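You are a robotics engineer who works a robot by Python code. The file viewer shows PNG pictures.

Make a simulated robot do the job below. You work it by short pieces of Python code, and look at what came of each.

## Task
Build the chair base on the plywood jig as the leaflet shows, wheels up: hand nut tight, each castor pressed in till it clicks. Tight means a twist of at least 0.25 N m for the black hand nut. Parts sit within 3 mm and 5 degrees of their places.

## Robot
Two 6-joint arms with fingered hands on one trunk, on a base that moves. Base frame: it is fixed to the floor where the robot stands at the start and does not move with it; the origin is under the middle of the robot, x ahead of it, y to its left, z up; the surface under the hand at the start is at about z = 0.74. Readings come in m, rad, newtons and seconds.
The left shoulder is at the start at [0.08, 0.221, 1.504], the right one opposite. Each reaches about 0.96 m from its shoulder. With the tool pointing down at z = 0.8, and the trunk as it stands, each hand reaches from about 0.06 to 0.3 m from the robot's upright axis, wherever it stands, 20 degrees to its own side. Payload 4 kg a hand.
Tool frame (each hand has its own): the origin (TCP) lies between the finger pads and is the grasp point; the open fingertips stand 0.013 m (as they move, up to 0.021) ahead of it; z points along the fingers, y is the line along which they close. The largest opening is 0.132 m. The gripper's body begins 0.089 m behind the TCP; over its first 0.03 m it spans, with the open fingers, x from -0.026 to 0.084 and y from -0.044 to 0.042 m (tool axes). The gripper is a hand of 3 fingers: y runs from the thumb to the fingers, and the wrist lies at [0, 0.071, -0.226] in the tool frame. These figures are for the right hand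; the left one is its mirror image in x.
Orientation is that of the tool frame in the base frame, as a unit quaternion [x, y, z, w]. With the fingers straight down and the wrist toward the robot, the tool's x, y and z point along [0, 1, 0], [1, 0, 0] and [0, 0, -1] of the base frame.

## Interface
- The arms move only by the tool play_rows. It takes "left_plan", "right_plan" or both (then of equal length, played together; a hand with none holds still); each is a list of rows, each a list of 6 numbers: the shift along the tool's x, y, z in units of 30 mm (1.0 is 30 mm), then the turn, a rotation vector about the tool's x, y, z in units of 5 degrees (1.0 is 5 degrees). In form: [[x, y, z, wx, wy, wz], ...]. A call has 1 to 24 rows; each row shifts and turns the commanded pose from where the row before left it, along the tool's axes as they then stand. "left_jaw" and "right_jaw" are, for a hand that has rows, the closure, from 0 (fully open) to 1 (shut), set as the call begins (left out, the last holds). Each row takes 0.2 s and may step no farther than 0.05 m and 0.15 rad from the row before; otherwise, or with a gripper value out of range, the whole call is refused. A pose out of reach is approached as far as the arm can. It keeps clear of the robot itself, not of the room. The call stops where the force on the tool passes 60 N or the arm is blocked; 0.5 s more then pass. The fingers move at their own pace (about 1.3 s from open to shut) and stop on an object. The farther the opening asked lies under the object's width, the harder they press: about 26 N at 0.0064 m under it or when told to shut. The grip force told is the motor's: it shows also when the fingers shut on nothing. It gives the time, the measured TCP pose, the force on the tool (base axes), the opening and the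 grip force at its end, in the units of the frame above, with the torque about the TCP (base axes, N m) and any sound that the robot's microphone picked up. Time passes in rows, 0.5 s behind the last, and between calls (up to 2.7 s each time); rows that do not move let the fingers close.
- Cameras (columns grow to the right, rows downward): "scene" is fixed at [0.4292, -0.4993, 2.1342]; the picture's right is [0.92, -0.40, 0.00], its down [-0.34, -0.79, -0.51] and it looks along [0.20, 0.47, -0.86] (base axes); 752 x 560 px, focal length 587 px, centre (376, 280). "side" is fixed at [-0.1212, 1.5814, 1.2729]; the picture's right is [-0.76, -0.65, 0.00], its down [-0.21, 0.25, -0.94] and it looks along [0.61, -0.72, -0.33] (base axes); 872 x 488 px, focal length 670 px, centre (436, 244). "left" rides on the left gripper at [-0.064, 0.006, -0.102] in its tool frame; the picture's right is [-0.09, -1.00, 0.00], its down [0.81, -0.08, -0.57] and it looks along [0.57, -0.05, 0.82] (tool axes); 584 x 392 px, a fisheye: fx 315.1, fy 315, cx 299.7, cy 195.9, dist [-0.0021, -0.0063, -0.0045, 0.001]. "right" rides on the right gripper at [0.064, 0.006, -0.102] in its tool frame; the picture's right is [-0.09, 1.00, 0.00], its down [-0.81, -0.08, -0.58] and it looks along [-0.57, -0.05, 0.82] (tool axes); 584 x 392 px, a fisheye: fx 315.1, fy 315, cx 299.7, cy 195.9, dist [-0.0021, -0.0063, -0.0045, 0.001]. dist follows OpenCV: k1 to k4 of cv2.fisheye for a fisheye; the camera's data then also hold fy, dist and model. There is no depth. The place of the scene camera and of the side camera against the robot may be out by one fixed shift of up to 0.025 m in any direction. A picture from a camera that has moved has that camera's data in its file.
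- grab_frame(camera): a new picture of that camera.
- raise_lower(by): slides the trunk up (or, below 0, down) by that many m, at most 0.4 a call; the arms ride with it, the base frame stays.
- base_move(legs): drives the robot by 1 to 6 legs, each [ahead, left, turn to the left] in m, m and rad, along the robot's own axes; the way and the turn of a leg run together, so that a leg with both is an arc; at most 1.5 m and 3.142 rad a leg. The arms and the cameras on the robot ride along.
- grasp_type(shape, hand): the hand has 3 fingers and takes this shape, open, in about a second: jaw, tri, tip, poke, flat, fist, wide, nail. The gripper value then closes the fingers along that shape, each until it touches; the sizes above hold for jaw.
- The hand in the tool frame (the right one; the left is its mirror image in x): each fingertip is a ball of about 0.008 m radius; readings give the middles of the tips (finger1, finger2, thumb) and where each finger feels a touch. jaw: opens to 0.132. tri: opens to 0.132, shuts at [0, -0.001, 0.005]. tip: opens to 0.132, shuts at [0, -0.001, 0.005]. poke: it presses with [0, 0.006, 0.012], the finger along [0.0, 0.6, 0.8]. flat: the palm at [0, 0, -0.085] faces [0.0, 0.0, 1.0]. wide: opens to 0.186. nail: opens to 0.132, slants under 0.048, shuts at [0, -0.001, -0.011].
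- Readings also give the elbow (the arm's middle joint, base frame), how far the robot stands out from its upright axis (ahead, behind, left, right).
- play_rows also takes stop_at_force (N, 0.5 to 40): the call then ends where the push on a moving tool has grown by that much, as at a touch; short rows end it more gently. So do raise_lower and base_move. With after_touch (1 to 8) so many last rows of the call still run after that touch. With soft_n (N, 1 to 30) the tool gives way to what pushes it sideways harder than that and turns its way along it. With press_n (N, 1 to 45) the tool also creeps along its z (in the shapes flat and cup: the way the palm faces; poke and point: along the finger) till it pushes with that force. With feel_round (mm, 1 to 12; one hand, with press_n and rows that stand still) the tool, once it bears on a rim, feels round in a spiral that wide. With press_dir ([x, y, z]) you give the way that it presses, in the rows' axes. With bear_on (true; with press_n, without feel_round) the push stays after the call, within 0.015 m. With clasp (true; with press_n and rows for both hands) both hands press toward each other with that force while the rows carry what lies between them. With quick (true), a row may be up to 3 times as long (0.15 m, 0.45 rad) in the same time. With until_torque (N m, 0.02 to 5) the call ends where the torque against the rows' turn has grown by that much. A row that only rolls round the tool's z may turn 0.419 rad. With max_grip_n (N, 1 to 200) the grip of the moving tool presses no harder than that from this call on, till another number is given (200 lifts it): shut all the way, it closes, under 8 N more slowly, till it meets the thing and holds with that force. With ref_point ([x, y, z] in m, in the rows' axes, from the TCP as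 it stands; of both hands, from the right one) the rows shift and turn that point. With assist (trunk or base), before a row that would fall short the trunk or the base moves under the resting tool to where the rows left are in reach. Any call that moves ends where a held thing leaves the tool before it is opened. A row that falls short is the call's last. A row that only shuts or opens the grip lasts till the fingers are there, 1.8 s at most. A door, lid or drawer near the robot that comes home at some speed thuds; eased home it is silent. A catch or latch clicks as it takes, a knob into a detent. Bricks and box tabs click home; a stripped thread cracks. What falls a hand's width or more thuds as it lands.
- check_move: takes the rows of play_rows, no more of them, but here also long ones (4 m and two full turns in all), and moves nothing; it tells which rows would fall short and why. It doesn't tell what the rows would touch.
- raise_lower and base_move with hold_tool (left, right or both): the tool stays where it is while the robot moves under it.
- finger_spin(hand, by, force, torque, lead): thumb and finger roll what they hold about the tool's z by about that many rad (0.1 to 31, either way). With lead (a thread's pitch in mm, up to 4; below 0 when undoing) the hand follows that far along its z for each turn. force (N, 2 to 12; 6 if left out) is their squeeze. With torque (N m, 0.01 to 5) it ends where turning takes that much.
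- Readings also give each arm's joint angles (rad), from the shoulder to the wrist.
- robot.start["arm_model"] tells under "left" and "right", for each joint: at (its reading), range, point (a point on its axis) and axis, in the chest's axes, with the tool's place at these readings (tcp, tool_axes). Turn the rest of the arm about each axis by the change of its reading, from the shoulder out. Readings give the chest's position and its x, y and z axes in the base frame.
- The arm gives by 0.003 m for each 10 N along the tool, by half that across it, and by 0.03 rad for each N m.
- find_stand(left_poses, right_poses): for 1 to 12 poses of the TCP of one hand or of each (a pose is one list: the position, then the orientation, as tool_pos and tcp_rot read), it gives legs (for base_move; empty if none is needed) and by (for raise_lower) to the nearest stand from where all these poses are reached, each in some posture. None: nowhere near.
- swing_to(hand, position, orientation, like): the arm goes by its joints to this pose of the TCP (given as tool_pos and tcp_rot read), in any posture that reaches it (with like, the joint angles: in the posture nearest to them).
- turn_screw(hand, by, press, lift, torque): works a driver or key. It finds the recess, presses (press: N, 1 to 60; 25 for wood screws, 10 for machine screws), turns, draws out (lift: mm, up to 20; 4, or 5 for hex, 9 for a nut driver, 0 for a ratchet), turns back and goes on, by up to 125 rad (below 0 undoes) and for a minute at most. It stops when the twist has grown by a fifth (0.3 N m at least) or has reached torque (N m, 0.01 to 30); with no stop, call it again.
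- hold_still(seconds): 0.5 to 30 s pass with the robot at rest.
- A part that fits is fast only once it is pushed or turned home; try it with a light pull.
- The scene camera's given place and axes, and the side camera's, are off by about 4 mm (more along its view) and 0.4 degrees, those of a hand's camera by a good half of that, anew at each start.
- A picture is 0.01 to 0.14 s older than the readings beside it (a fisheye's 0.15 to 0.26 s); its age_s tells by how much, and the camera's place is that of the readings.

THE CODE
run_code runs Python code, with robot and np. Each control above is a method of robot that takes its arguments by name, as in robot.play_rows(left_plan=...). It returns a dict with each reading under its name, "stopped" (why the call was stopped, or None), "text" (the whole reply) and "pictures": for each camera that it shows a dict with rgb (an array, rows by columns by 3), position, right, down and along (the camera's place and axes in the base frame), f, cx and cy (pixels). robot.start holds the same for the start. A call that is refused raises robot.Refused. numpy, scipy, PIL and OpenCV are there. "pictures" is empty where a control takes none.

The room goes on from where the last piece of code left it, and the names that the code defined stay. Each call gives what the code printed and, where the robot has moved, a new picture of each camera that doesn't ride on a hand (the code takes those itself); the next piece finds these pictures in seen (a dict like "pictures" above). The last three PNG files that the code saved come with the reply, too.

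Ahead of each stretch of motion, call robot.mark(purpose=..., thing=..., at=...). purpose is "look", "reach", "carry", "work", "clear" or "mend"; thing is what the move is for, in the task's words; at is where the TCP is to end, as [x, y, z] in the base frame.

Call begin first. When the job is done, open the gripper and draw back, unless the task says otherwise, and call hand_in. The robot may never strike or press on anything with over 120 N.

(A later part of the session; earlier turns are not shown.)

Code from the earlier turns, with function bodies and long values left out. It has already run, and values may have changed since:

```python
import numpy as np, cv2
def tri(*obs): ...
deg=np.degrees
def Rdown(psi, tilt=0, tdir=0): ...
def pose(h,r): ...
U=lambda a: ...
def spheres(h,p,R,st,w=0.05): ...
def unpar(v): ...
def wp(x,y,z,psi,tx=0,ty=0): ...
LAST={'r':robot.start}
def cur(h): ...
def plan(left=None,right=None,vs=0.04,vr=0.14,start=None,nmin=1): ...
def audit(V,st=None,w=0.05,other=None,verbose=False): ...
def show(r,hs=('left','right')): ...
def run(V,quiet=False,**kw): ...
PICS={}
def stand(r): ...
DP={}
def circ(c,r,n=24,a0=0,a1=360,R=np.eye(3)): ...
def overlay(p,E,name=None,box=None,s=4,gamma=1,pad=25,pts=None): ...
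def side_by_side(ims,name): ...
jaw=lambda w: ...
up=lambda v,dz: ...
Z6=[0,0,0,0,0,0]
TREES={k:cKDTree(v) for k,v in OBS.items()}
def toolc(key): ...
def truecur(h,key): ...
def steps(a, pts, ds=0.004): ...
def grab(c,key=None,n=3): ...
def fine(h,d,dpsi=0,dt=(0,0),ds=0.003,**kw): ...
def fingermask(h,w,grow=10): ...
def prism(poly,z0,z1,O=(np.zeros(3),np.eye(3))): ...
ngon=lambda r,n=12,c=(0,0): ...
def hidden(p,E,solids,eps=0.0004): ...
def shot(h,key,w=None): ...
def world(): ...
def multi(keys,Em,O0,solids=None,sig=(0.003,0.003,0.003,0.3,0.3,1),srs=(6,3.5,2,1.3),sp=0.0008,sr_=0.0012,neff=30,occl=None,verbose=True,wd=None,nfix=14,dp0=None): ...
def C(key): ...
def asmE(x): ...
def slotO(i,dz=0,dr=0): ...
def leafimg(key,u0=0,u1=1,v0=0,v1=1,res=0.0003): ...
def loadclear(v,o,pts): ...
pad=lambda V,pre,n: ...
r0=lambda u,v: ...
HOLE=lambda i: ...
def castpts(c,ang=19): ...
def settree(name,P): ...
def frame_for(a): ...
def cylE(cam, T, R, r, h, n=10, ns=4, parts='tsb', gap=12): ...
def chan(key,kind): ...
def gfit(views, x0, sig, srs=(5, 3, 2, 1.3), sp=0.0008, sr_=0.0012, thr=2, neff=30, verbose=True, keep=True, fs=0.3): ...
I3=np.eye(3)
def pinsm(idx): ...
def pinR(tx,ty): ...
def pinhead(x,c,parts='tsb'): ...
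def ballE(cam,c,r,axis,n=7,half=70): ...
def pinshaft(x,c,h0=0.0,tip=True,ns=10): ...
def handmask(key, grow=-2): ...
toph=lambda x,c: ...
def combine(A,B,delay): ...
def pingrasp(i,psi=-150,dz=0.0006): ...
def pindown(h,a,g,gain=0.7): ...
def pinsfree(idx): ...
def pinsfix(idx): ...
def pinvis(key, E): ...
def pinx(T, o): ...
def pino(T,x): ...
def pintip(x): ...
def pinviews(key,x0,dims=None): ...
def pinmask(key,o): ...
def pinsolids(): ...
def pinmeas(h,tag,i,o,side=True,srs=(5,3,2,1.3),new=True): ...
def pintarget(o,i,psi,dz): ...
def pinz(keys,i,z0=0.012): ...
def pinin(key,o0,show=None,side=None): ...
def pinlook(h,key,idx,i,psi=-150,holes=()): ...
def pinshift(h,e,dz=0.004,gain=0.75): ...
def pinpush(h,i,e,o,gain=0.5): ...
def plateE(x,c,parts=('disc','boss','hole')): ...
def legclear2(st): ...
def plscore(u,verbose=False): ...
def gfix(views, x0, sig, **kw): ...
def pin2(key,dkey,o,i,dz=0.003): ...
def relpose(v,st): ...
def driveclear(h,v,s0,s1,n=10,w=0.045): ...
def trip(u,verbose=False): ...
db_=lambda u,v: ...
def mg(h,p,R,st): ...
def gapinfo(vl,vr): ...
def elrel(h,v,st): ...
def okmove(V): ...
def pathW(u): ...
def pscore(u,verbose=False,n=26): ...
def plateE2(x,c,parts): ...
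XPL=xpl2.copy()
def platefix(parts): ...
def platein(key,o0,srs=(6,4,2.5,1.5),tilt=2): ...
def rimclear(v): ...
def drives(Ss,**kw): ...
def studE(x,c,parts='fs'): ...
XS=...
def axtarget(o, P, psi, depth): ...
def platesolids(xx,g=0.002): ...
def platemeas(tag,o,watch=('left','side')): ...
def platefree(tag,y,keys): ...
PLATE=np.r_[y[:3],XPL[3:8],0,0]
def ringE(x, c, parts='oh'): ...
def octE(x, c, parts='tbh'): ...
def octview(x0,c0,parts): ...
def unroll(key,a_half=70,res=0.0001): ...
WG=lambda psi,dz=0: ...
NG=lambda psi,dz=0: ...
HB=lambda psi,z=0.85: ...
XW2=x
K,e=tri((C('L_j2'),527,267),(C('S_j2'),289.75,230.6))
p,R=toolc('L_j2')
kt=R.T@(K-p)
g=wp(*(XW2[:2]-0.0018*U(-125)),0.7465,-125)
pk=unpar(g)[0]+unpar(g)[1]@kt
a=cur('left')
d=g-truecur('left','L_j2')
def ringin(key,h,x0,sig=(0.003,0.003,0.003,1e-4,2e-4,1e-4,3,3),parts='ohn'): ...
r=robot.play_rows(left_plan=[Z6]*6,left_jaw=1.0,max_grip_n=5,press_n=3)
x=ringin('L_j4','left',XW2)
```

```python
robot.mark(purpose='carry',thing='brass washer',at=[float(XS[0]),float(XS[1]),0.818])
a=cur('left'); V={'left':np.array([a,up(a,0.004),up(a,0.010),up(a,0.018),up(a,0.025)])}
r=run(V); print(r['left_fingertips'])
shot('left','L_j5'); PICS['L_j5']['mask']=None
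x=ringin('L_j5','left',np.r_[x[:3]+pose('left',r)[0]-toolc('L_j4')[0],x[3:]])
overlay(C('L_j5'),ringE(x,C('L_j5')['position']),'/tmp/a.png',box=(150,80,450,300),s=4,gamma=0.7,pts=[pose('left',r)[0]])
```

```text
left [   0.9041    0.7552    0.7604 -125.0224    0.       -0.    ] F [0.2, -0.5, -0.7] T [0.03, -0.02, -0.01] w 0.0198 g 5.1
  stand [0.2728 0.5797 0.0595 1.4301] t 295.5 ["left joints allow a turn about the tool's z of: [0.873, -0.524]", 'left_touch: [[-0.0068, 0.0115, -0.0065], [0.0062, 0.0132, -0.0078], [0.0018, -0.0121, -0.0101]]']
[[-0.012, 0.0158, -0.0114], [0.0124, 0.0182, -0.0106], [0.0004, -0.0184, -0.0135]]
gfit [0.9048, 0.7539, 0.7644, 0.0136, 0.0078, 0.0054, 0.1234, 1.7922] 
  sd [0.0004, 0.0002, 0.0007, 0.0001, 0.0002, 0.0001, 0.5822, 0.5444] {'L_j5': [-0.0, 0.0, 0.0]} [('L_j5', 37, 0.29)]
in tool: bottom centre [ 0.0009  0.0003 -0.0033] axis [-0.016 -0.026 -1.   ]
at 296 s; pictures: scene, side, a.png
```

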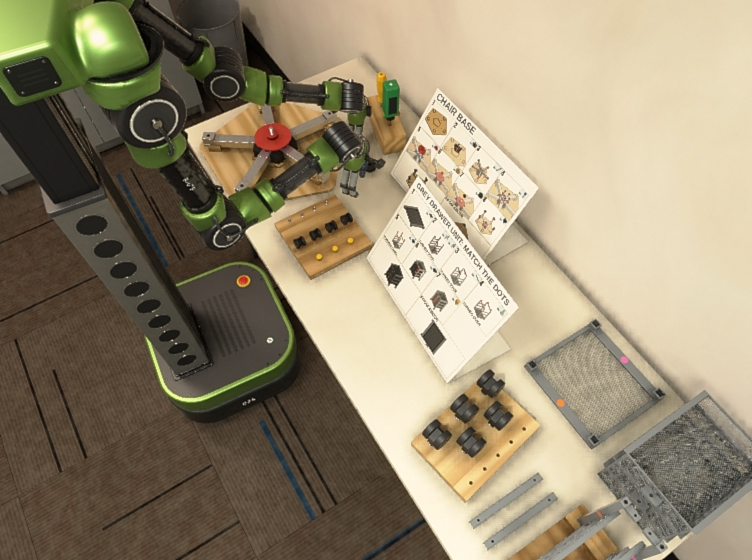

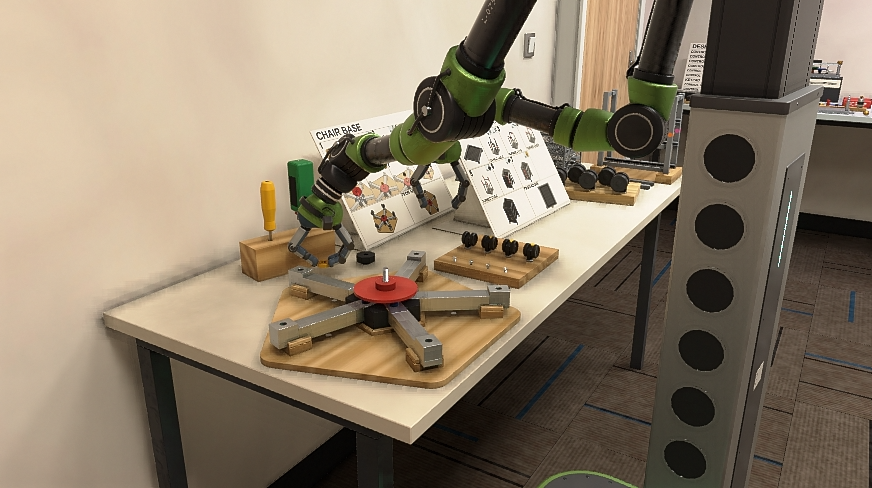

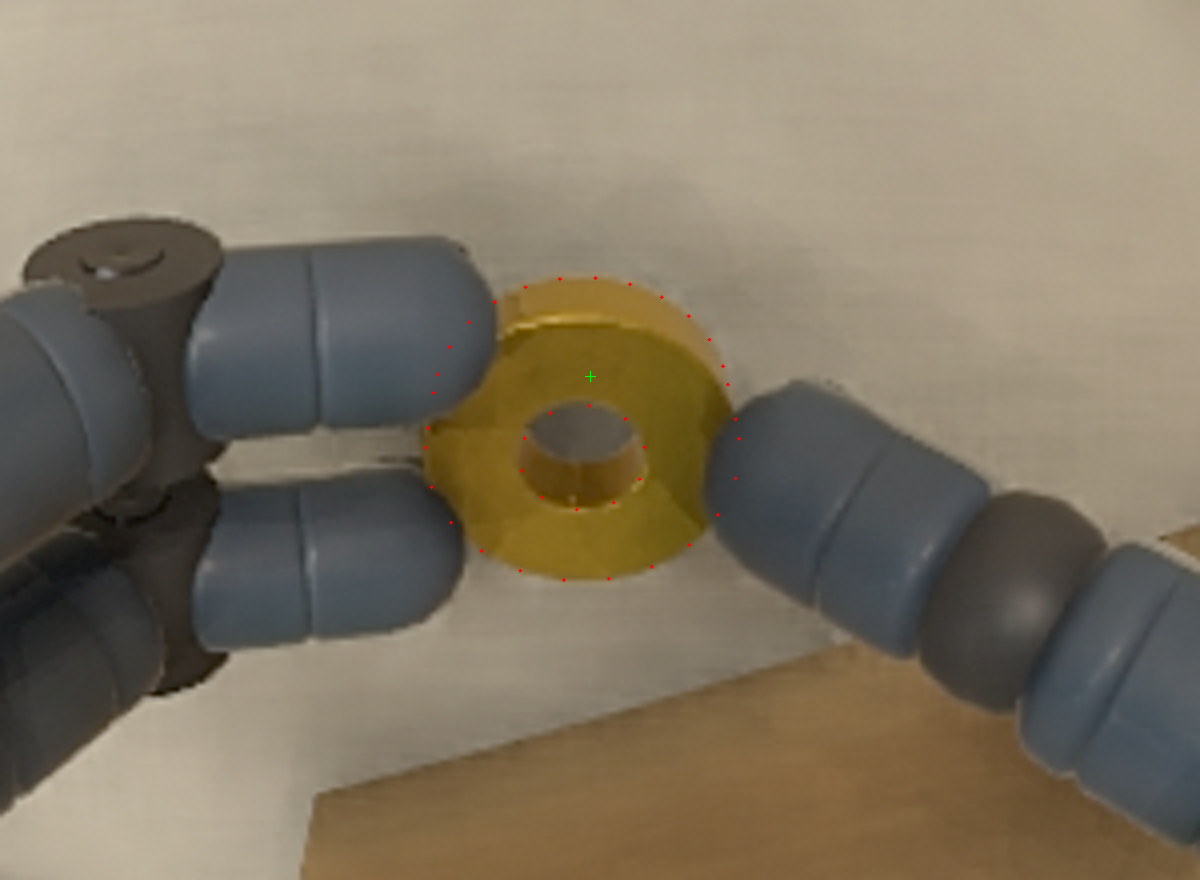

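```python
OW=np.array([0.0004,0.0004,-0.0035])
def attool(o,P,psi):
    R=Rdown(psi); return wp(*(np.array(P)-R@o),psi)
st=stand(LAST['r']); a=cur('left')
def occ(h,v,st,cam,X):
    c,r_=spheres(h,*unpar(v),st,0.03); d=np.array(X)-cam; L=np.linalg.norm(d); d/=L; t=np.clip((c-cam)@d,0,L); g=np.linalg.norm(c-cam-t[:,None]*d,axis=1)-r_; return g[[0,1,2,3]+list(range(16,len(g)))].min()
SC=C('S_j2')['position']
for psi in (-115,-125,-135,-145):
    g=attool(OW,XS[:3]+[0,0,0.009],psi); print(psi,round(mg('left',*unpar(g),st),2),'side view',round(occ('left',g,st,SC,XS[:3]),3),'scene',round(occ('left',g,st,C('C_j1')['position'],XS[:3]),3))
g=attool(OW,XS[:3]+[0,0,0.009],-130)
VL=plan(left=[wp(0.893,0.758,0.812,-125),wp(0.82,0.778,0.858,-127),wp(0.70,0.812,0.868,-129),up(g,0.008),g],vs=0.028)['left']
gn=NG(-134.5,0.035); VR=plan(right=[wp(0.862,0.60,0.85,-135),wp(0.889,0.637,0.815,-134.5),gn],vs=0.025)['right']
V=combine(('left',VL),('right',VR),len(VL)-len(VR)); audit(V,w=0.055); print(okmove(V)); print(len(VL),len(VR)); print(VL.round(3))
```

```text
-115 0.47 side view 0.06 scene 0.035
-125 0.59 side view 0.06 scene 0.035
-135 0.71 side view 0.06 scene 0.035
-145 0.6 side view 0.06 scene 0.035
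left: 14 rows, joint margin 0.50 (row 13, joint 2), max step 0.16, clear 0.013 green (row 0), end q [-0.19 -0.3   2.04 -0.59 -1.36 -2.13]
right: 14 rows, joint margin 0.31 (row 10, joint 5), max step 0.13, clear 0.022 holder (row 14), end q [-0.38  0.45  0.99  0.32 -0.79  2.64]
   arm gap 0.094 (row 0)
(True, 'every row is in reach')
15 11
[[   0.904    0.755    0.76  -125.022    0.       0.   ]
 [   0.904    0.755    0.77  -125.013    0.       0.   ]
 [   0.9      0.756    0.79  -125.003    0.       0.   ]
 [   0.891    0.758    0.815 -125.011    0.       0.   ]
 [   0.873    0.763    0.834 -125.476    0.       0.   ]
 [   0.85     0.77     0.848 -126.174    0.       0.   ]
 [   0.826    0.776    0.857 -126.866    0.       0.   ]
 [   0.8      0.784    0.861 -127.389    0.       0.   ]
 [   0.774    0.791    0.864 -127.817    0.       0.   ]
 [   0.748    0.798    0.866 -128.21     0.       0.   ]
 [   0.722    0.806    0.868 -128.614    0.       0.   ]
 [   0.696    0.813    0.868 -129.075    0.       0.   ]
 [   0.67     0.82     0.865 -129.607    0.       0.   ]
 [   0.652    0.825    0.858 -129.991    0.       0.   ]
 [   0.652    0.825    0.849 -130.       0.       0.   ]]
at 296 s; pictures: scene, side
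```

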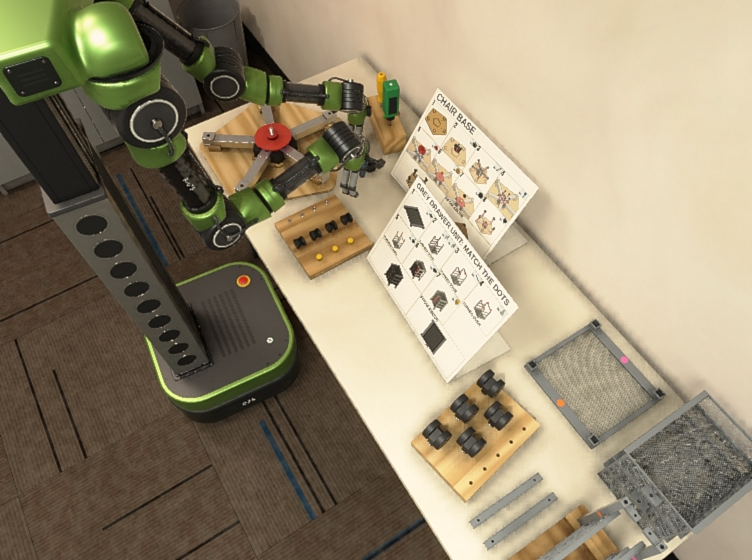

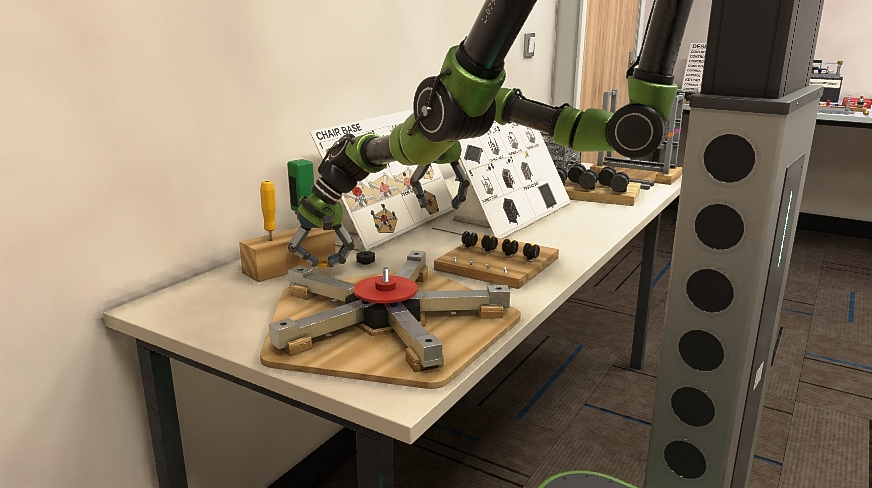

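```python
r=robot.grasp_type(shape='tip',hand='right'); LAST['r']=r; print(r['right_fingertips'])
VL=plan(left=[wp(0.893,0.758,0.812,-125),wp(0.82,0.778,0.858,-127),wp(0.70,0.812,0.868,-129),up(g,0.010),up(g,0.001)],vs=0.028)['left']
VR=plan(right=[wp(0.862,0.60,0.85,-135),wp(0.889,0.637,0.815,-134.5),gn],vs=0.025)['right']
V=combine(('left',VL),('right',VR),len(VL)-len(VR)); ok=okmove(V); print(ok)
if ok[0]:
    r=run(V,right_jaw=jaw(0.055)); print(r['right_fingertips'],r['left_fingertips'])
    shot('left','L_j6'); PICS['L_j6']['mask']=None; shot('right','R_j6'); grab('side','D_j6',n=6)
    side_by_side([cv2.resize(PICS[k]['rgb'],None,fx=1.4,fy=1.4) for k in ('L_j6','R_j6')],'/tmp/a.png')
```

```text
[[0.0119, 0.0732, 0.0042], [-0.012, 0.0731, 0.0047], [0.0, -0.0729, 0.0054]]
(True, 'every row is in reach')
left [   0.6502    0.8241    0.8509 -129.7703    0.0688   -0.1468] F [0.1, 0.1, -1.0] T [-0.01, 0.01, -0.02] w 0.0198 g 5.1
right [   0.892     0.6449    0.7922 -134.5607   -0.0243   -0.3617] F [-0.2, 0.7, 0.7] T [0.01, -0.01, 0.01] w 0.055 g 0.0
  stand [0.2711 0.5824 0.0595 1.4294] t 300.5 ["left joints allow a turn about the tool's z of: [0.698, -0.873]", "right joints allow a turn about the tool's z of: [0.175, -1.047]", 'left_touch: [[-0.0068, 0.0113, -0.0065], [0.0068, 0.0131, -0.008], [0.0006, -0.012, -0.0093]]']
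[[0.0119, 0.0351, 0.0047], [-0.0121, 0.0355, 0.0049], [-0.0001, -0.0356, 0.0042]] [[-0.012, 0.0158, -0.0114], [0.0124, 0.0182, -0.0106], [0.0004, -0.0184, -0.0135]]
at 300 s; pictures: scene, side, a.png
```

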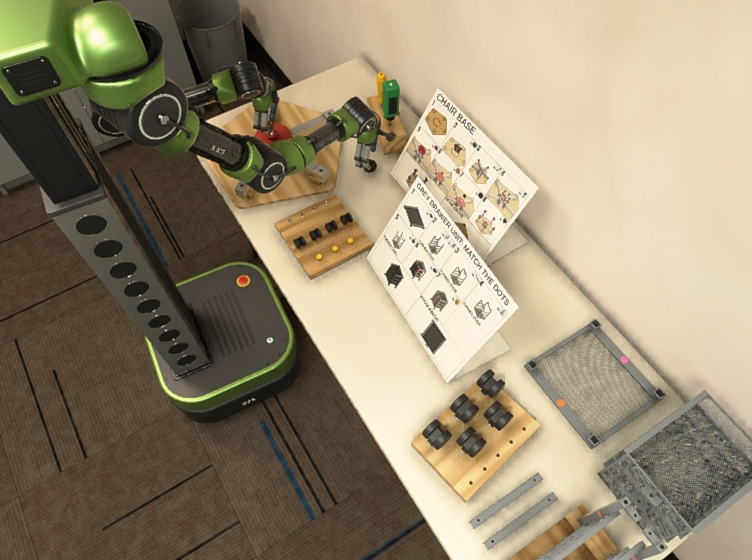

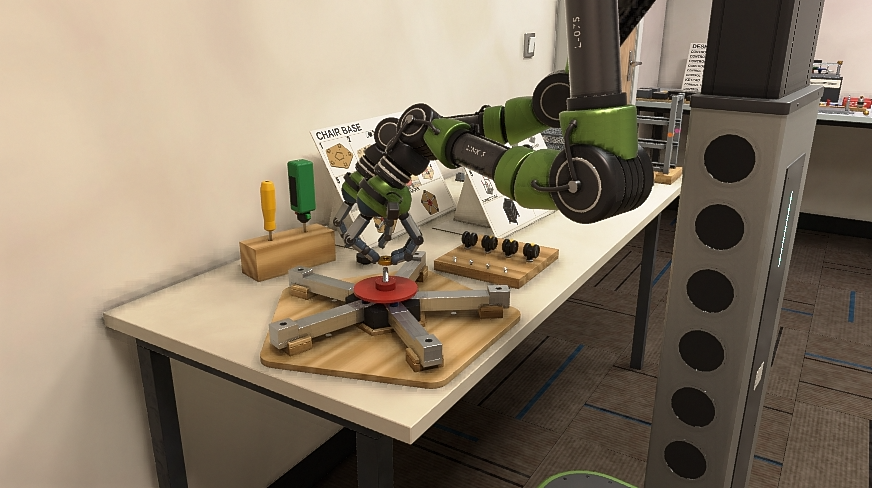

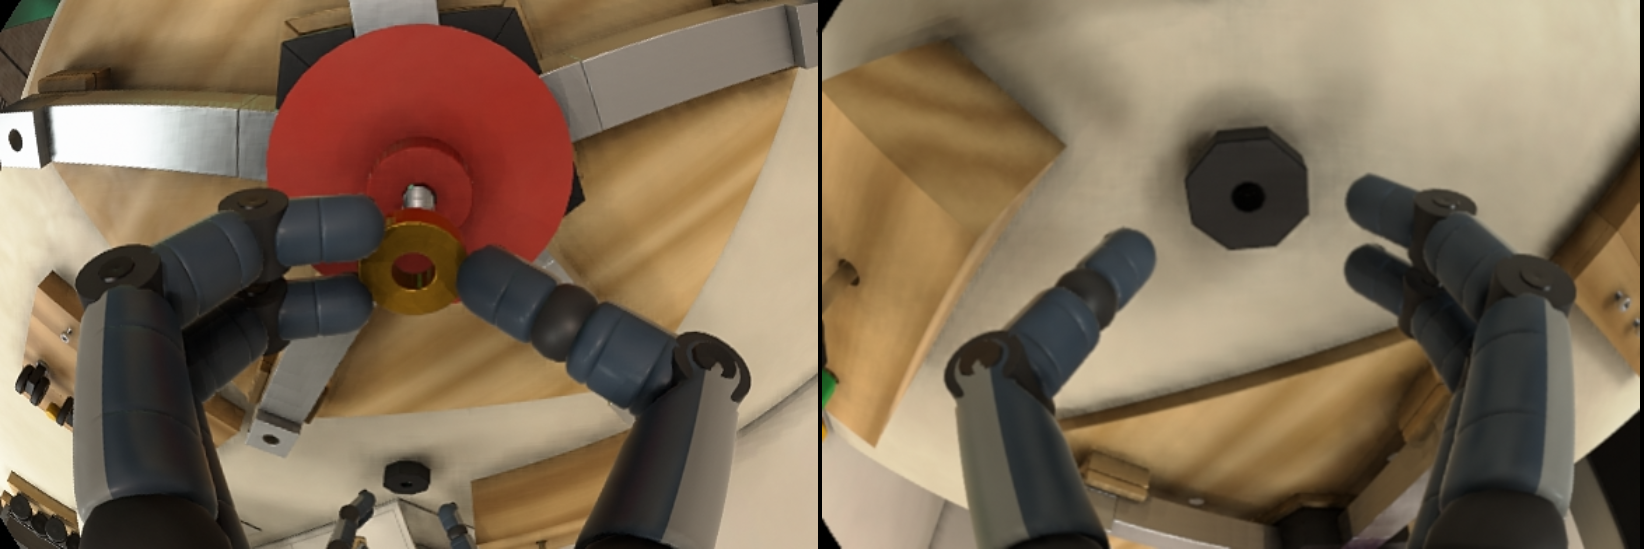

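```python
def polymask(polys,sc=1.4,circs=()):
    m=np.zeros((392,584),np.uint8)
    for P in polys: cv2.fillPoly(m,[(np.array(P)/sc).round().astype(np.int32)],1)
    for x,y,r_ in circs: cv2.circle(m,(int(x/sc),int(y/sc)),int(r_/sc),1,-1)
    return m
NF=[[(65,549),(70,270),(100,240),(215,212),(225,183),(290,186),(375,190),(392,225),(380,260),(378,320),(290,345),(225,400),(255,549)],[(453,270),(480,240),(540,260),(600,293),(675,333),(735,328),(757,380),(742,549),(573,549),(623,420),(560,367),(468,317)]]
MN=polymask(NF); MNW=polymask(NF,circs=[(413,263,62)])
# the plate as it rests, from the free views
for k in ('L_j0','L_j1','R_j0','S_j0','S_j1'):
    if k=='L_j1': PICS[k]['mask']=fingermask('left',0.0336)
    multi([k],None,(np.zeros(3),I3),srs=(6,3.5,2,1.3),sp=0.0015,occl={k:pinsolids()+platesolids(PLATE,0.004)})
X=lambda y:np.r_[y[:3],XPL[3:8],y[3:5]]
ks=('L_j0','L_j1','R_j0','S_j0','S_j1')
y=gfix([(k,'red',lambda y,c:plateE2(X(y),c,('disc',))) for k in ks]+[(k,'rgb',lambda y,c:plateE2(X(y),c,('top',))) for k in ('L_j1','R_j0')],np.r_[PLATE[:3],0,0],[0.001,0.001,0.001,1,1],srs=(4,2.5,1.5),sp=0.0003,sr_=0.0004)
PLATE=X(y)
xs=gfix([(k,'rgb',lambda x,c:studE(x,c,'fs')) for k in ('L_j1','R_j0')]+[(k,'rgb',lambda x,c:studE(x,c,'ts')) for k in ('S_j0','S_j1')],XS,[0.001,0.001,0.001,0.0002,0.0002],srs=(3,2,1.3),sp=0.0002,sr_=0.0003); print(XS)
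side_by_side([overlay(C(k),np.vstack([plateE2(PLATE,C(k)['position'],('disc','top')),studE(xs,C(k)['position'],'fs')]),None,s=s_,pad=8,gamma=0.8) for k,s_ in (('L_j1',4),('R_j0',5),('S_j0',8))],'/tmp/a.png')
```

```text
multi [0. 0. 0. 0. 0. 0.] sd [3. 3. 3.] {'L_j0': [0.1, -0.0, -0.3]} [('L_j0', 0, 463, 0.25)]
multi [0. 0. 0. 0. 0. 0.] sd [3. 3. 3.] {'L_j1': [1.2, -1.8, 0.8]} [('L_j1', 0, 187, 0.25)]
multi [0. 0. 0. 0. 0. 0.] sd [3. 3. 3.] {'R_j0': [-1.9, -0.4, -0.7]} [('R_j0', 0, 465, 0.36)]
multi [0. 0. 0. 0. 0. 0.] sd [3. 3. 3.] {'S_j0': [-0.1, 0.1, -0.4]} [('S_j0', 0, 739, 0.22)]
multi [0. 0. 0. 0. 0. 0.] sd [3. 3. 3.] {'S_j1': [-0.1, 0.1, -0.4]} [('S_j1', 0, 760, 0.22)]
gfit [0.6518, 0.8249, 0.8022, 0.0272, 0.1731] 
  sd [0.0002, 0.0002, 0.0002, 0.0889, 0.0832] {'L_j0': [-0.1, -0.3, 0.1], 'L_j1': [-0.0, -0.4, -0.2], 'R_j0': [-0.0, 0.7, 0.0], 'S_j0': [0.0, 0.0, 0.0], 'S_j1': [0.1, 0.0, 0.1]} [('L_j0', 32, 0.2), ('L_j1', 40, 0.29), ('R_j0', 34, 0.33), ('S_j0', 59, 0.11), ('S_j1', 58, 0.18), ('L_j1', 24, 0.45), ('R_j0', 22, 0.39)]
gfit [0.6517, 0.8247, 0.8438, 0.0047, 0.0039] 
  sd [0.0001, 0.0002, 0.0002, 0.0, 0.0] {'L_j1': [0.1, 0.2, -0.3], 'R_j0': [-0.1, -0.1, 0.0], 'S_j0': [0.0, -0.1, 0.2], 'S_j1': [0.0, -0.0, 0.1]} [('L_j1', 32, 0.18), ('R_j0', 29, 0.28), ('S_j0', 21, 0.24), ('S_j1', 21, 0.2)]
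[0.6517 0.8244 0.8432 0.0049 0.0042]
at 300 s; pictures: none, as the robot has not moved
```

```python
XS=np.array([0.6517,0.8246,0.8434,0.0048,0.0041]); ZB=PLATE[2]+PLATE[6]; print('boss top',ZB)
def fixcam(k,extra=(),parts=('disc','top'),verbose=False):
    # camera pose from jig, legs and plate
    Ew,Sw=world(); c=C(k)['position']; Ep=plateE2(PLATE,c,parts); Sp=pinsolids()+platesolids(PLATE,0.004)
    Ew=Ew[~hidden(C(k),Ew,Sp)]
    multi([k],None,(np.zeros(3),I3),srs=(6,3.5,2,1.3),sp=0.0015,wd=(np.vstack([Ew,Ep]),Sw),occl={k:list(extra)},verbose=verbose,neff=40)
def washmeas(kl,kd,ow=None):
    ow=OW if ow is None else ow
    PICS[kl]['mask']=MNW; DP[kl]=np.zeros(6); fixcam(kl,verbose=True); PICS[kl]['mask']=MN
    p,R=toolc(kl); B=p+R@ow
    fixcam(kd,[prism(ngon(0.08,10,B[:2]),B[2],B[2]+0.25)])
    X=lambda y:np.r_[y[:3],0.0136,0.0077,0.0054,y[3:5]]
    y1=gfix([(kl,'rgb',lambda y,c:ringE(X(y),c,'ohn'))],np.r_[B,0,0],[0.002,0.002,0.0007,1,1],srs=(4,2.5,1.5),verbose=False)
    print('hand: hole - stud',((y1[:3]-XS[:3])*1e3).round(1),'lean',y1[3:].round(1),'in tool',(R.T@(y1[:3]-p)).round(4))
    y=gfix([(kl,'rgb',lambda y,c:ringE(X(y),c,'ohn')),(kd,'rgb',lambda y,c:ringE(X(y),c,'oh'))],y1,[0.002,0.002,0.002,1,1],srs=(3,2,1.3),sp=0.0002,sr_=0.0003)
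    print('both: hole - stud',((y[:3]-XS[:3])*1e3).round(1),'lean',y[3:].round(1),'in tool',(R.T@(y[:3]-p)).round(4))
    side_by_side([overlay(C(k),np.vstack([ringE(X(y),C(k)['position'],'ohn'),plateE2(PLATE,C(k)['position'],('top','hole')),studE(XS,C(k)['position'],'fs')]),None,s=s_,pad=10,gamma=0.7) for k,s_ in ((kl,5),(kd,14))],'/tmp/a.png')
    return y1,y
y1,y=washmeas('L_j6','D_j6')
```

```text
boss top 0.8190777034130634
multi [0. 0. 0. 0. 0. 0.] sd [3. 3. 3.] {'L_j6': [0.3, -0.2, -0.4]} [('L_j6', 0, 421, 0.28)]
hand: hole - stud [-1.1 -0.8 11. ] lean [-1.4  0.9] in tool [ 0.0002  0.0002 -0.0041]
gfit [0.6509, 0.8237, 0.8536, -2.1633, 1.0603] 
  sd [0.0002, 0.0002, 0.0002, 0.4575, 0.4219] {'L_j6': [-0.1, 0.1, -0.2], 'D_j6': [0.0, -0.1, 0.2]} [('L_j6', 28, 0.18), ('D_j6', 36, 0.18)]
both: hole - stud [-0.8 -0.9 10.2] lean [-2.2  1.1] in tool [ 0.0005  0.0001 -0.0033]
at 300 s; pictures: a.png
```

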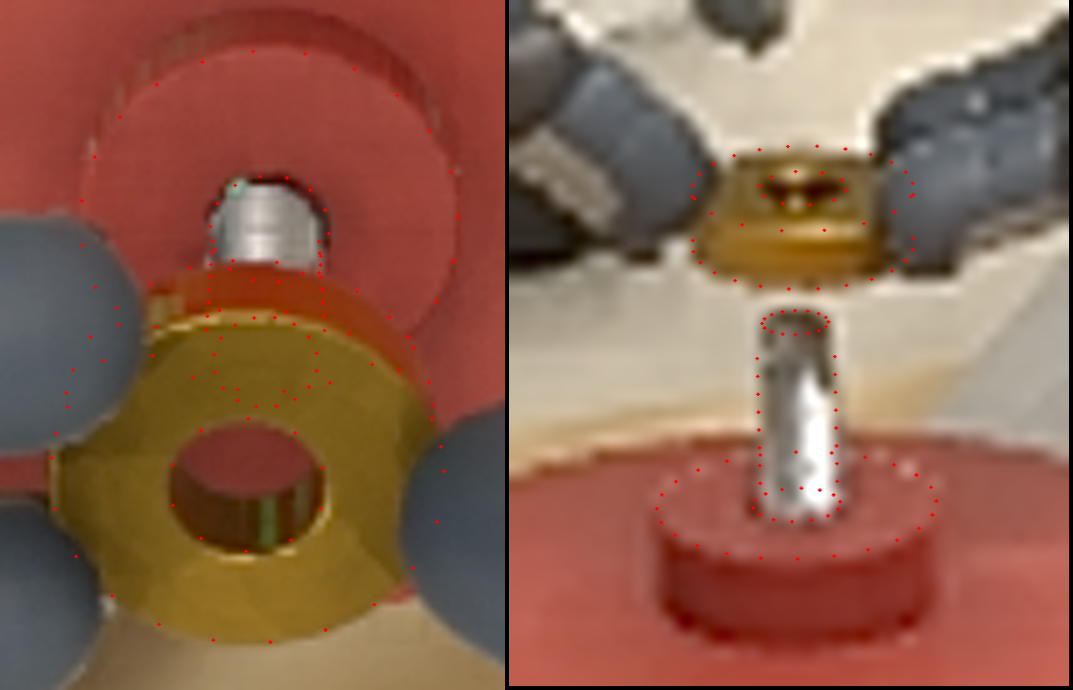

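```python
OW=np.array([0.0004,0.0002,-0.0036])
e=(y1[:3]+y[:3])/2-XS[:3]
r=pinshift('left',e,dz=0.0025,gain=0.8); show(r,('left',))
shot('left','L_j7'); grab('side','D_j7',n=6); y1,y=washmeas('L_j7','D_j7')
```

```text
left [   0.6524    0.8257    0.8433 -129.7703    0.0688   -0.1468] F [0.8, -0.4, -0.1] T [-0.02, -0.02, 0.06] w 0.0198 g 5.2
  stand [0.2711 0.5824 0.0595 1.4294] t 301.3 ["left joints allow a turn about the tool's z of: [0.698, -1.047]", 'left_touch: [[-0.0071, 0.0114, -0.0058], [0.0069, 0.0133, -0.0082], [0.0012, -0.0122, -0.0088]]']
multi [0. 0. 0. 0. 0. 0.] sd [3. 3. 3.] {'L_j7': [0.3, -1.7, 0.5]} [('L_j7', 0, 404, 0.29)]
hand: hole - stud [ 0.1 -0.3  4.3] lean [-0.8  1. ] in tool [-0.0001  0.0003 -0.0045]
gfit [0.6526, 0.8238, 0.8457, -2.0388, 1.8606] 
  sd [0.0003, 0.0002, 0.0003, 0.5131, 0.4509] {'L_j7': [-0.1, 0.2, -0.5], 'D_j7': [0.1, -0.2, 0.5]} [('L_j7', 27, 0.31), ('D_j7', 34, 0.33)]
both: hole - stud [ 0.9 -0.8  2.3] lean [-2.   1.9] in tool [ 0.0008  0.0001 -0.0025]
at 301 s; pictures: scene, side, a.png
```

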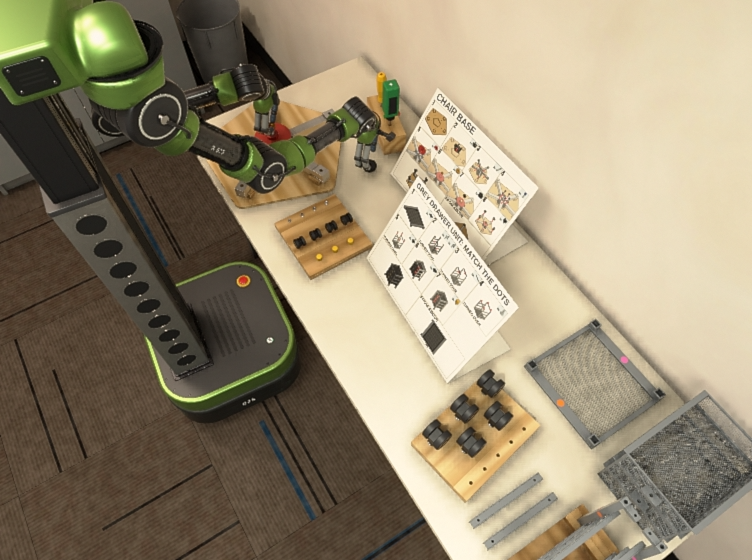

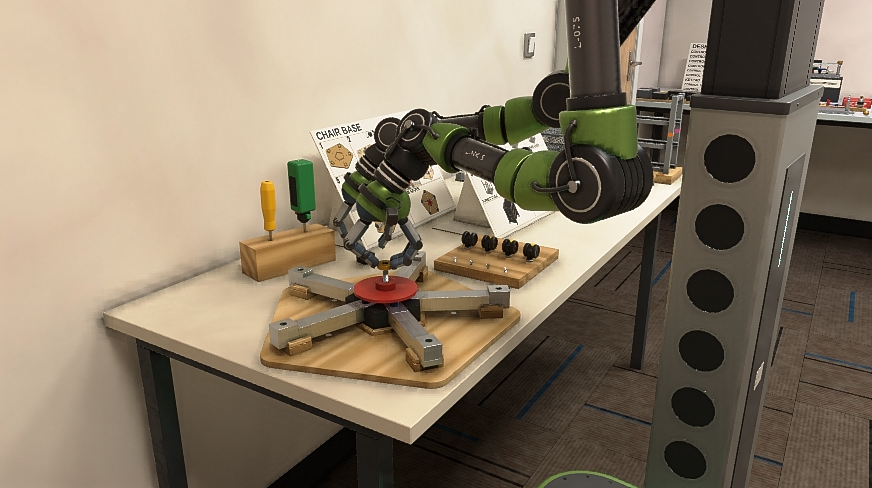

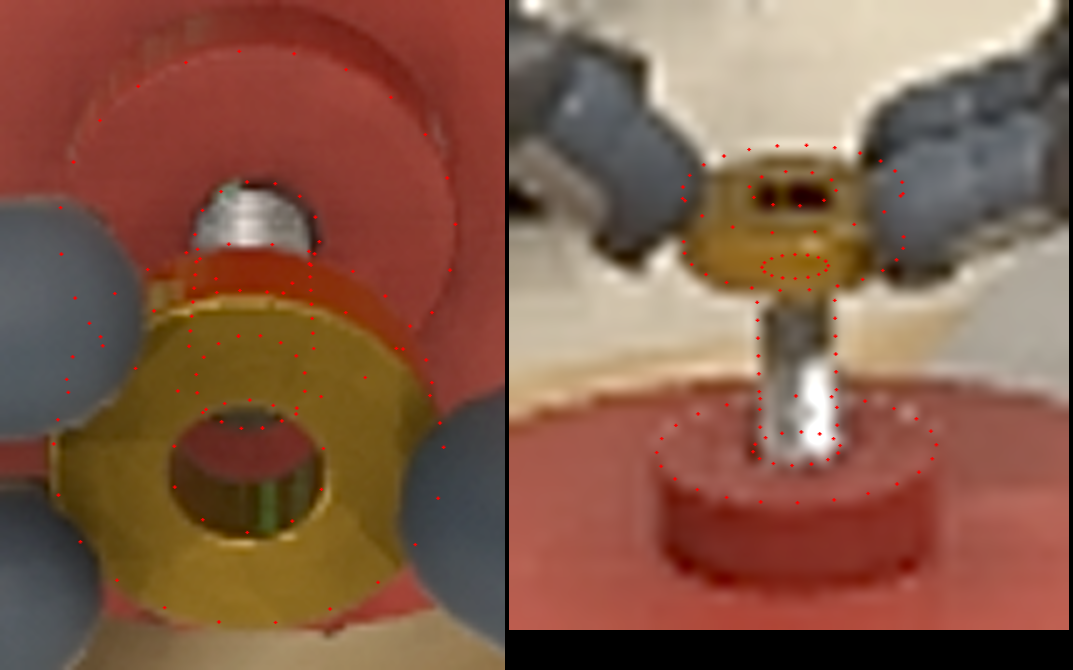

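```python
def sideE(x,c):
    a=deg(np.arctan2(c[1]-x[1],c[0]-x[0])); R=pinR(*x[6:8]); B=np.r_[x[:3]]; T=B+R[:,2]*x[4]
    return np.vstack([circ(B,x[3],9,a-45,a+30,R),circ(T,x[3],7,a+180-35,a+180+35,R)])
for kl,kd,y0 in (('L_j6','D_j6',[0.6509,0.8237,0.8536]),('L_j7','D_j7',[0.6526,0.8238,0.8457])):
    x=gfix([(kl,'rgb',lambda x,c:ringE(x,c,'ohn')),(kd,'rgb',sideE)],np.r_[y0,0.0139,0.008,0.0055,-1,1],[0.002,0.002,0.002,0.0005,0.0003,0.0003,1.5,1.5],srs=(3,2,1.3),sp=0.0002,sr_=0.0003)
    p,R=toolc(kl); print(((x[:3]-XS[:3])*1e3).round(1),(R.T@(x[:3]-p)).round(4))
side_by_side([overlay(C(k),np.vstack([ringE(x,C(k)['position'],'ohn'),plateE2(PLATE,C(k)['position'],('top','hole')),studE(XS,C(k)['position'],'fs')]),None,s=s_,pad=10,gamma=0.7) for k,s_ in ((kl,6),(kd,16))],'/tmp/a.png')
```

```text
gfit [0.6513, 0.8233, 0.853, 0.0138, 0.0077, 0.0055, -1.4523, 0.7528] 
  sd [0.0003, 0.0003, 0.0003, 0.0001, 0.0001, 0.0, 0.5587, 0.457] {'L_j6': [-0.0, 0.0, -0.0], 'D_j6': [0.0, -0.0, 0.0]} [('L_j6', 28, 0.12), ('D_j6', 16, 0.05)]
[-0.4 -1.3  9.6] [ 0.0011  0.0002 -0.0027]
gfit [0.6536, 0.8229, 0.844, 0.0141, 0.008, 0.0056, -0.552, 1.0972] 
  sd [0.0003, 0.0003, 0.0004, 0.0001, 0.0001, 0.0, 0.5615, 0.456] {'L_j7': [-0.0, 0.0, -0.0], 'D_j7': [0.0, 0.0, 0.1]} [('L_j7', 28, 0.15), ('D_j7', 16, 0.08)]
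[ 1.9 -1.7  0.6] [ 0.0021  0.0002 -0.0008]
at 301 s; pictures: a.png
```

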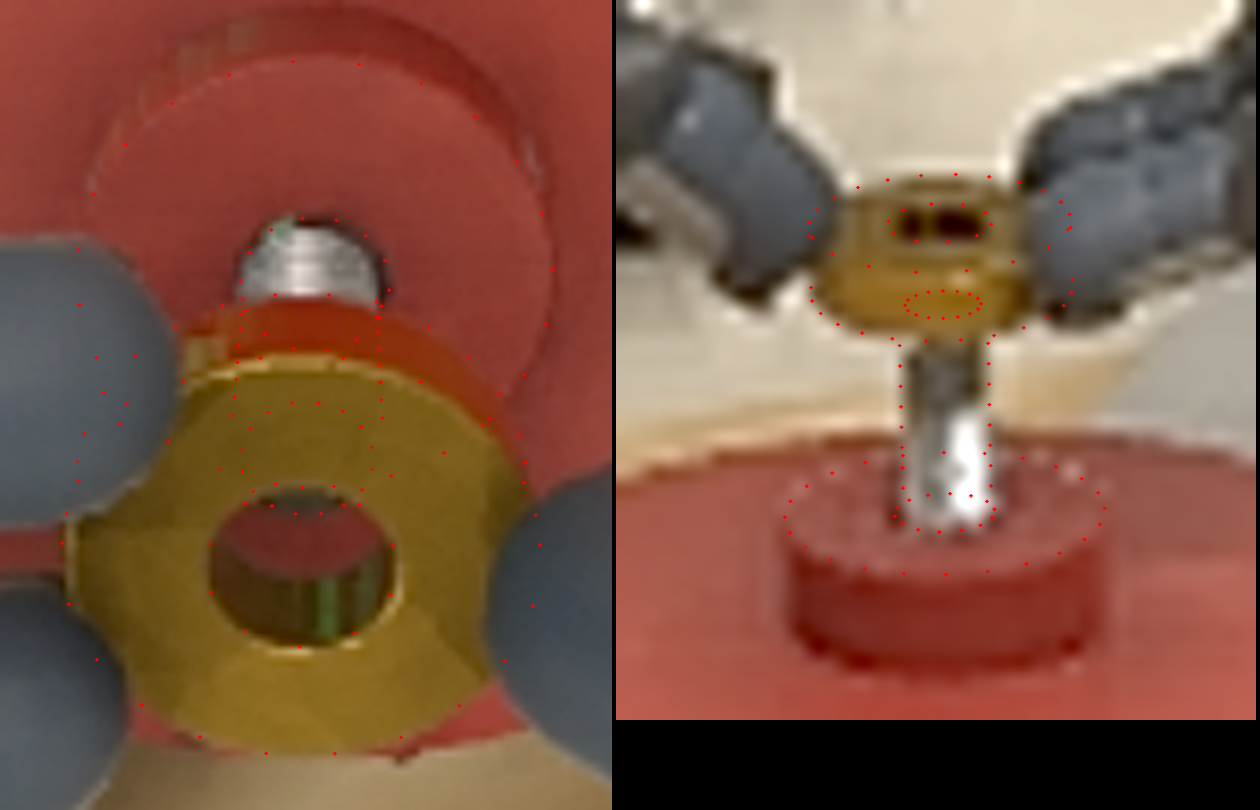

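```python
OW=np.array([0.0016,0.0002,-0.0018])
def washmeas2(kl,kd):
    PICS[kl]['mask']=MNW; DP[kl]=np.zeros(6); fixcam(kl,verbose=True); PICS[kl]['mask']=MN
    p,R=toolc(kl); B=p+R@OW; fixcam(kd,[prism(ngon(0.08,10,B[:2]),B[2],B[2]+0.25)]); out=[]
    for vw in ([(kl,'rgb',lambda x,c:ringE(x,c,'ohn'))],[(kl,'rgb',lambda x,c:ringE(x,c,'ohn')),(kd,'rgb',sideE)]):
        x=gfix(vw,np.r_[B,0.01395,0.0079,0.00555,-1,1],[0.002,0.002,0.001,0.0001,0.0002,0.0001,1.5,1.5],srs=(4,2.5,1.3),sp=0.0002,sr_=0.0003,verbose=False)
        print('hole - stud',((x[:3]-XS[:3])*1e3).round(1),'in tool',(R.T@(x[:3]-p)).round(4),'lean',x[6:].round(1)); out.append(x)
    side_by_side([overlay(C(k),np.vstack([ringE(x,C(k)['position'],'ohn'),plateE2(PLATE,C(k)['position'],('top','hole')),studE(XS,C(k)['position'],'fs')]),None,s=s_,pad=10,gamma=0.7) for k,s_ in ((kl,6),(kd,16))],'/tmp/a.png')
    return out
r=fine('left',[-0.0011,0.0010,0.0])
shot('left','L_j8'); grab('side','D_j8',n=6); o=washmeas2('L_j8','D_j8')
```

```text
left [   0.6513    0.8265    0.8433 -129.7703    0.0688   -0.1468] F [-0.5, 0.9, -0.5] T [0.01, 0.02, -0.06] w 0.0199 g 4.5
  stand [0.2711 0.5824 0.0595 1.4294] t 301.9 ["left joints allow a turn about the tool's z of: [0.698, -1.047]", 'left_touch: [[-0.0071, 0.011, -0.0067], [0.0073, 0.0131, -0.0065], [0.0007, -0.0129, -0.0093]]']
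multi [0. 0. 0. 0. 0. 0.] sd [3. 3. 3.] {'L_j8': [0.4, -1.7, -1.2]} [('L_j8', 0, 407, 0.27)]
hole - stud [ 1.  -0.1 -0.5] in tool [ 0.0016  0.0003 -0.002 ] lean [-1.2  1.8]
hole - stud [0.8 0.1 0.1] in tool [ 0.0013  0.0002 -0.0026] lean [-1.1  1.5]
at 302 s; pictures: scene, side, a.png
```

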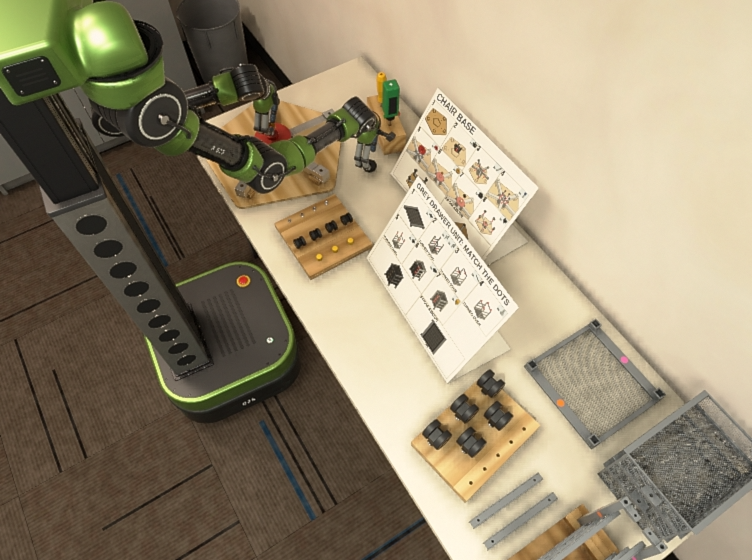

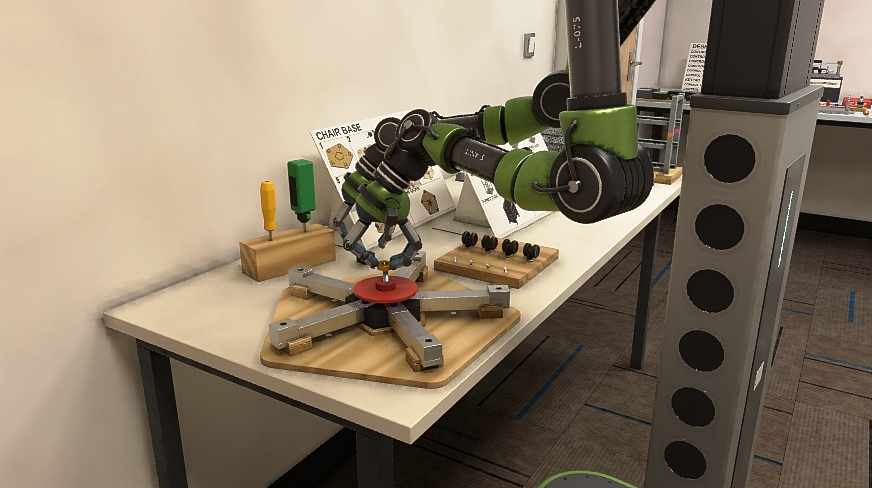

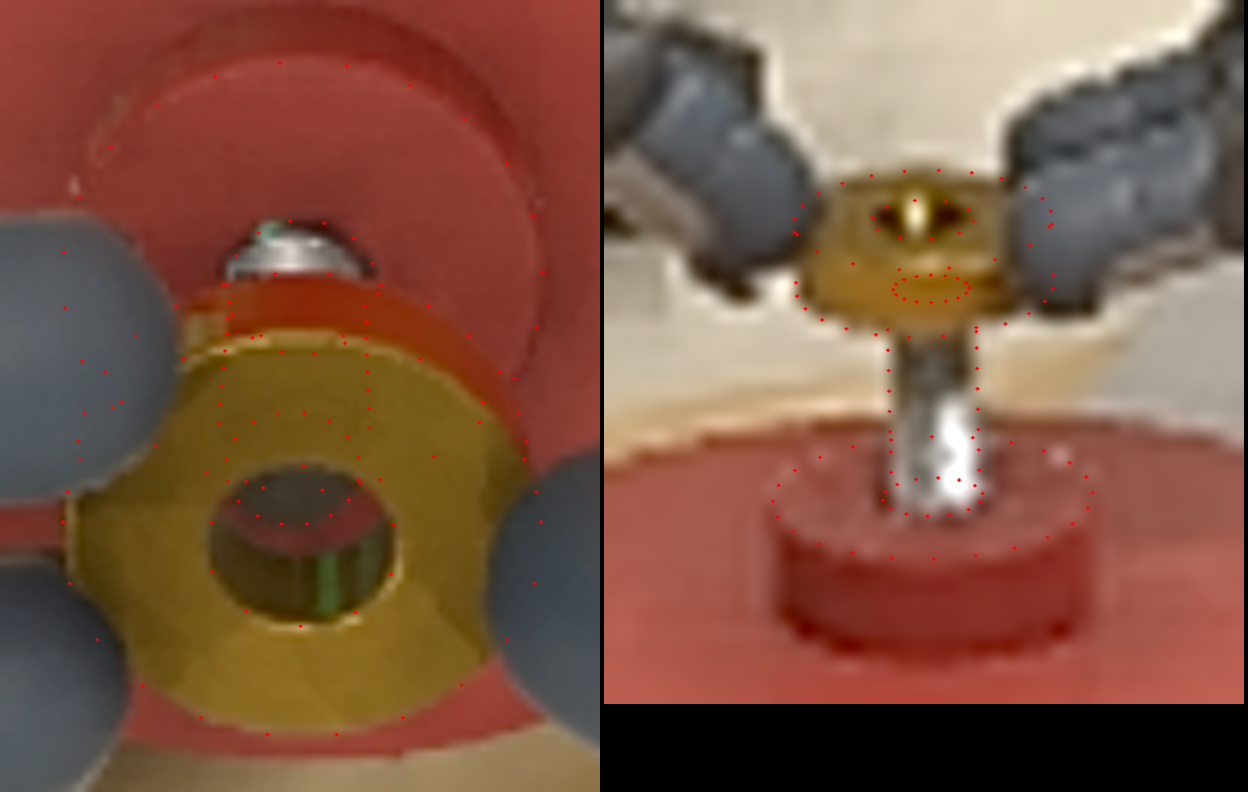

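```python
a=cur('left'); V={'left':steps(a,[a+[-0.0005,0,-0.0015,0,0,0],a+[-0.0006,0,-0.0243,0,0,0]],0.004)}
r=run(V,stop_at_force=2.5); print(r['stopped'],r['left_fingertips'])
shot('left','L_j9'); grab('side','D_j9',n=6); o=washmeas2('L_j9','D_j9')
```

```text
left [   0.6504    0.8247    0.8187 -129.7703    0.0688   -0.1468] F [0.3, 0.2, -0.9] T [0.01, 0.04, 0.01] w 0.0199 g 5.6
  stand [0.2711 0.5824 0.0595 1.4294] t 303.8 ["left joints allow a turn about the tool's z of: [0.698, -1.047]", 'left_touch: [[-0.0067, 0.0104, -0.0065], [0.0071, 0.0123, -0.0072], [0.001, -0.0123, -0.0083]]']
None [[-0.012, 0.0158, -0.0114], [0.0124, 0.0182, -0.0106], [0.0004, -0.0184, -0.0135]]
multi [0. 0. 0. 0. 0. 0.] sd [3. 3. 3.] {'L_j9': [0.3, -0.3, 1.0]} [('L_j9', 0, 386, 0.26)]
hole - stud [  0.5  -1.  -22.8] in tool [ 0.0025  0.0001 -0.0013] lean [-2.9  3.3]
hole - stud [  1.   -1.2 -23.8] in tool [ 0.003  -0.0001 -0.0003] lean [-2.8  3.6]
at 304 s; pictures: scene, side, a.png
```

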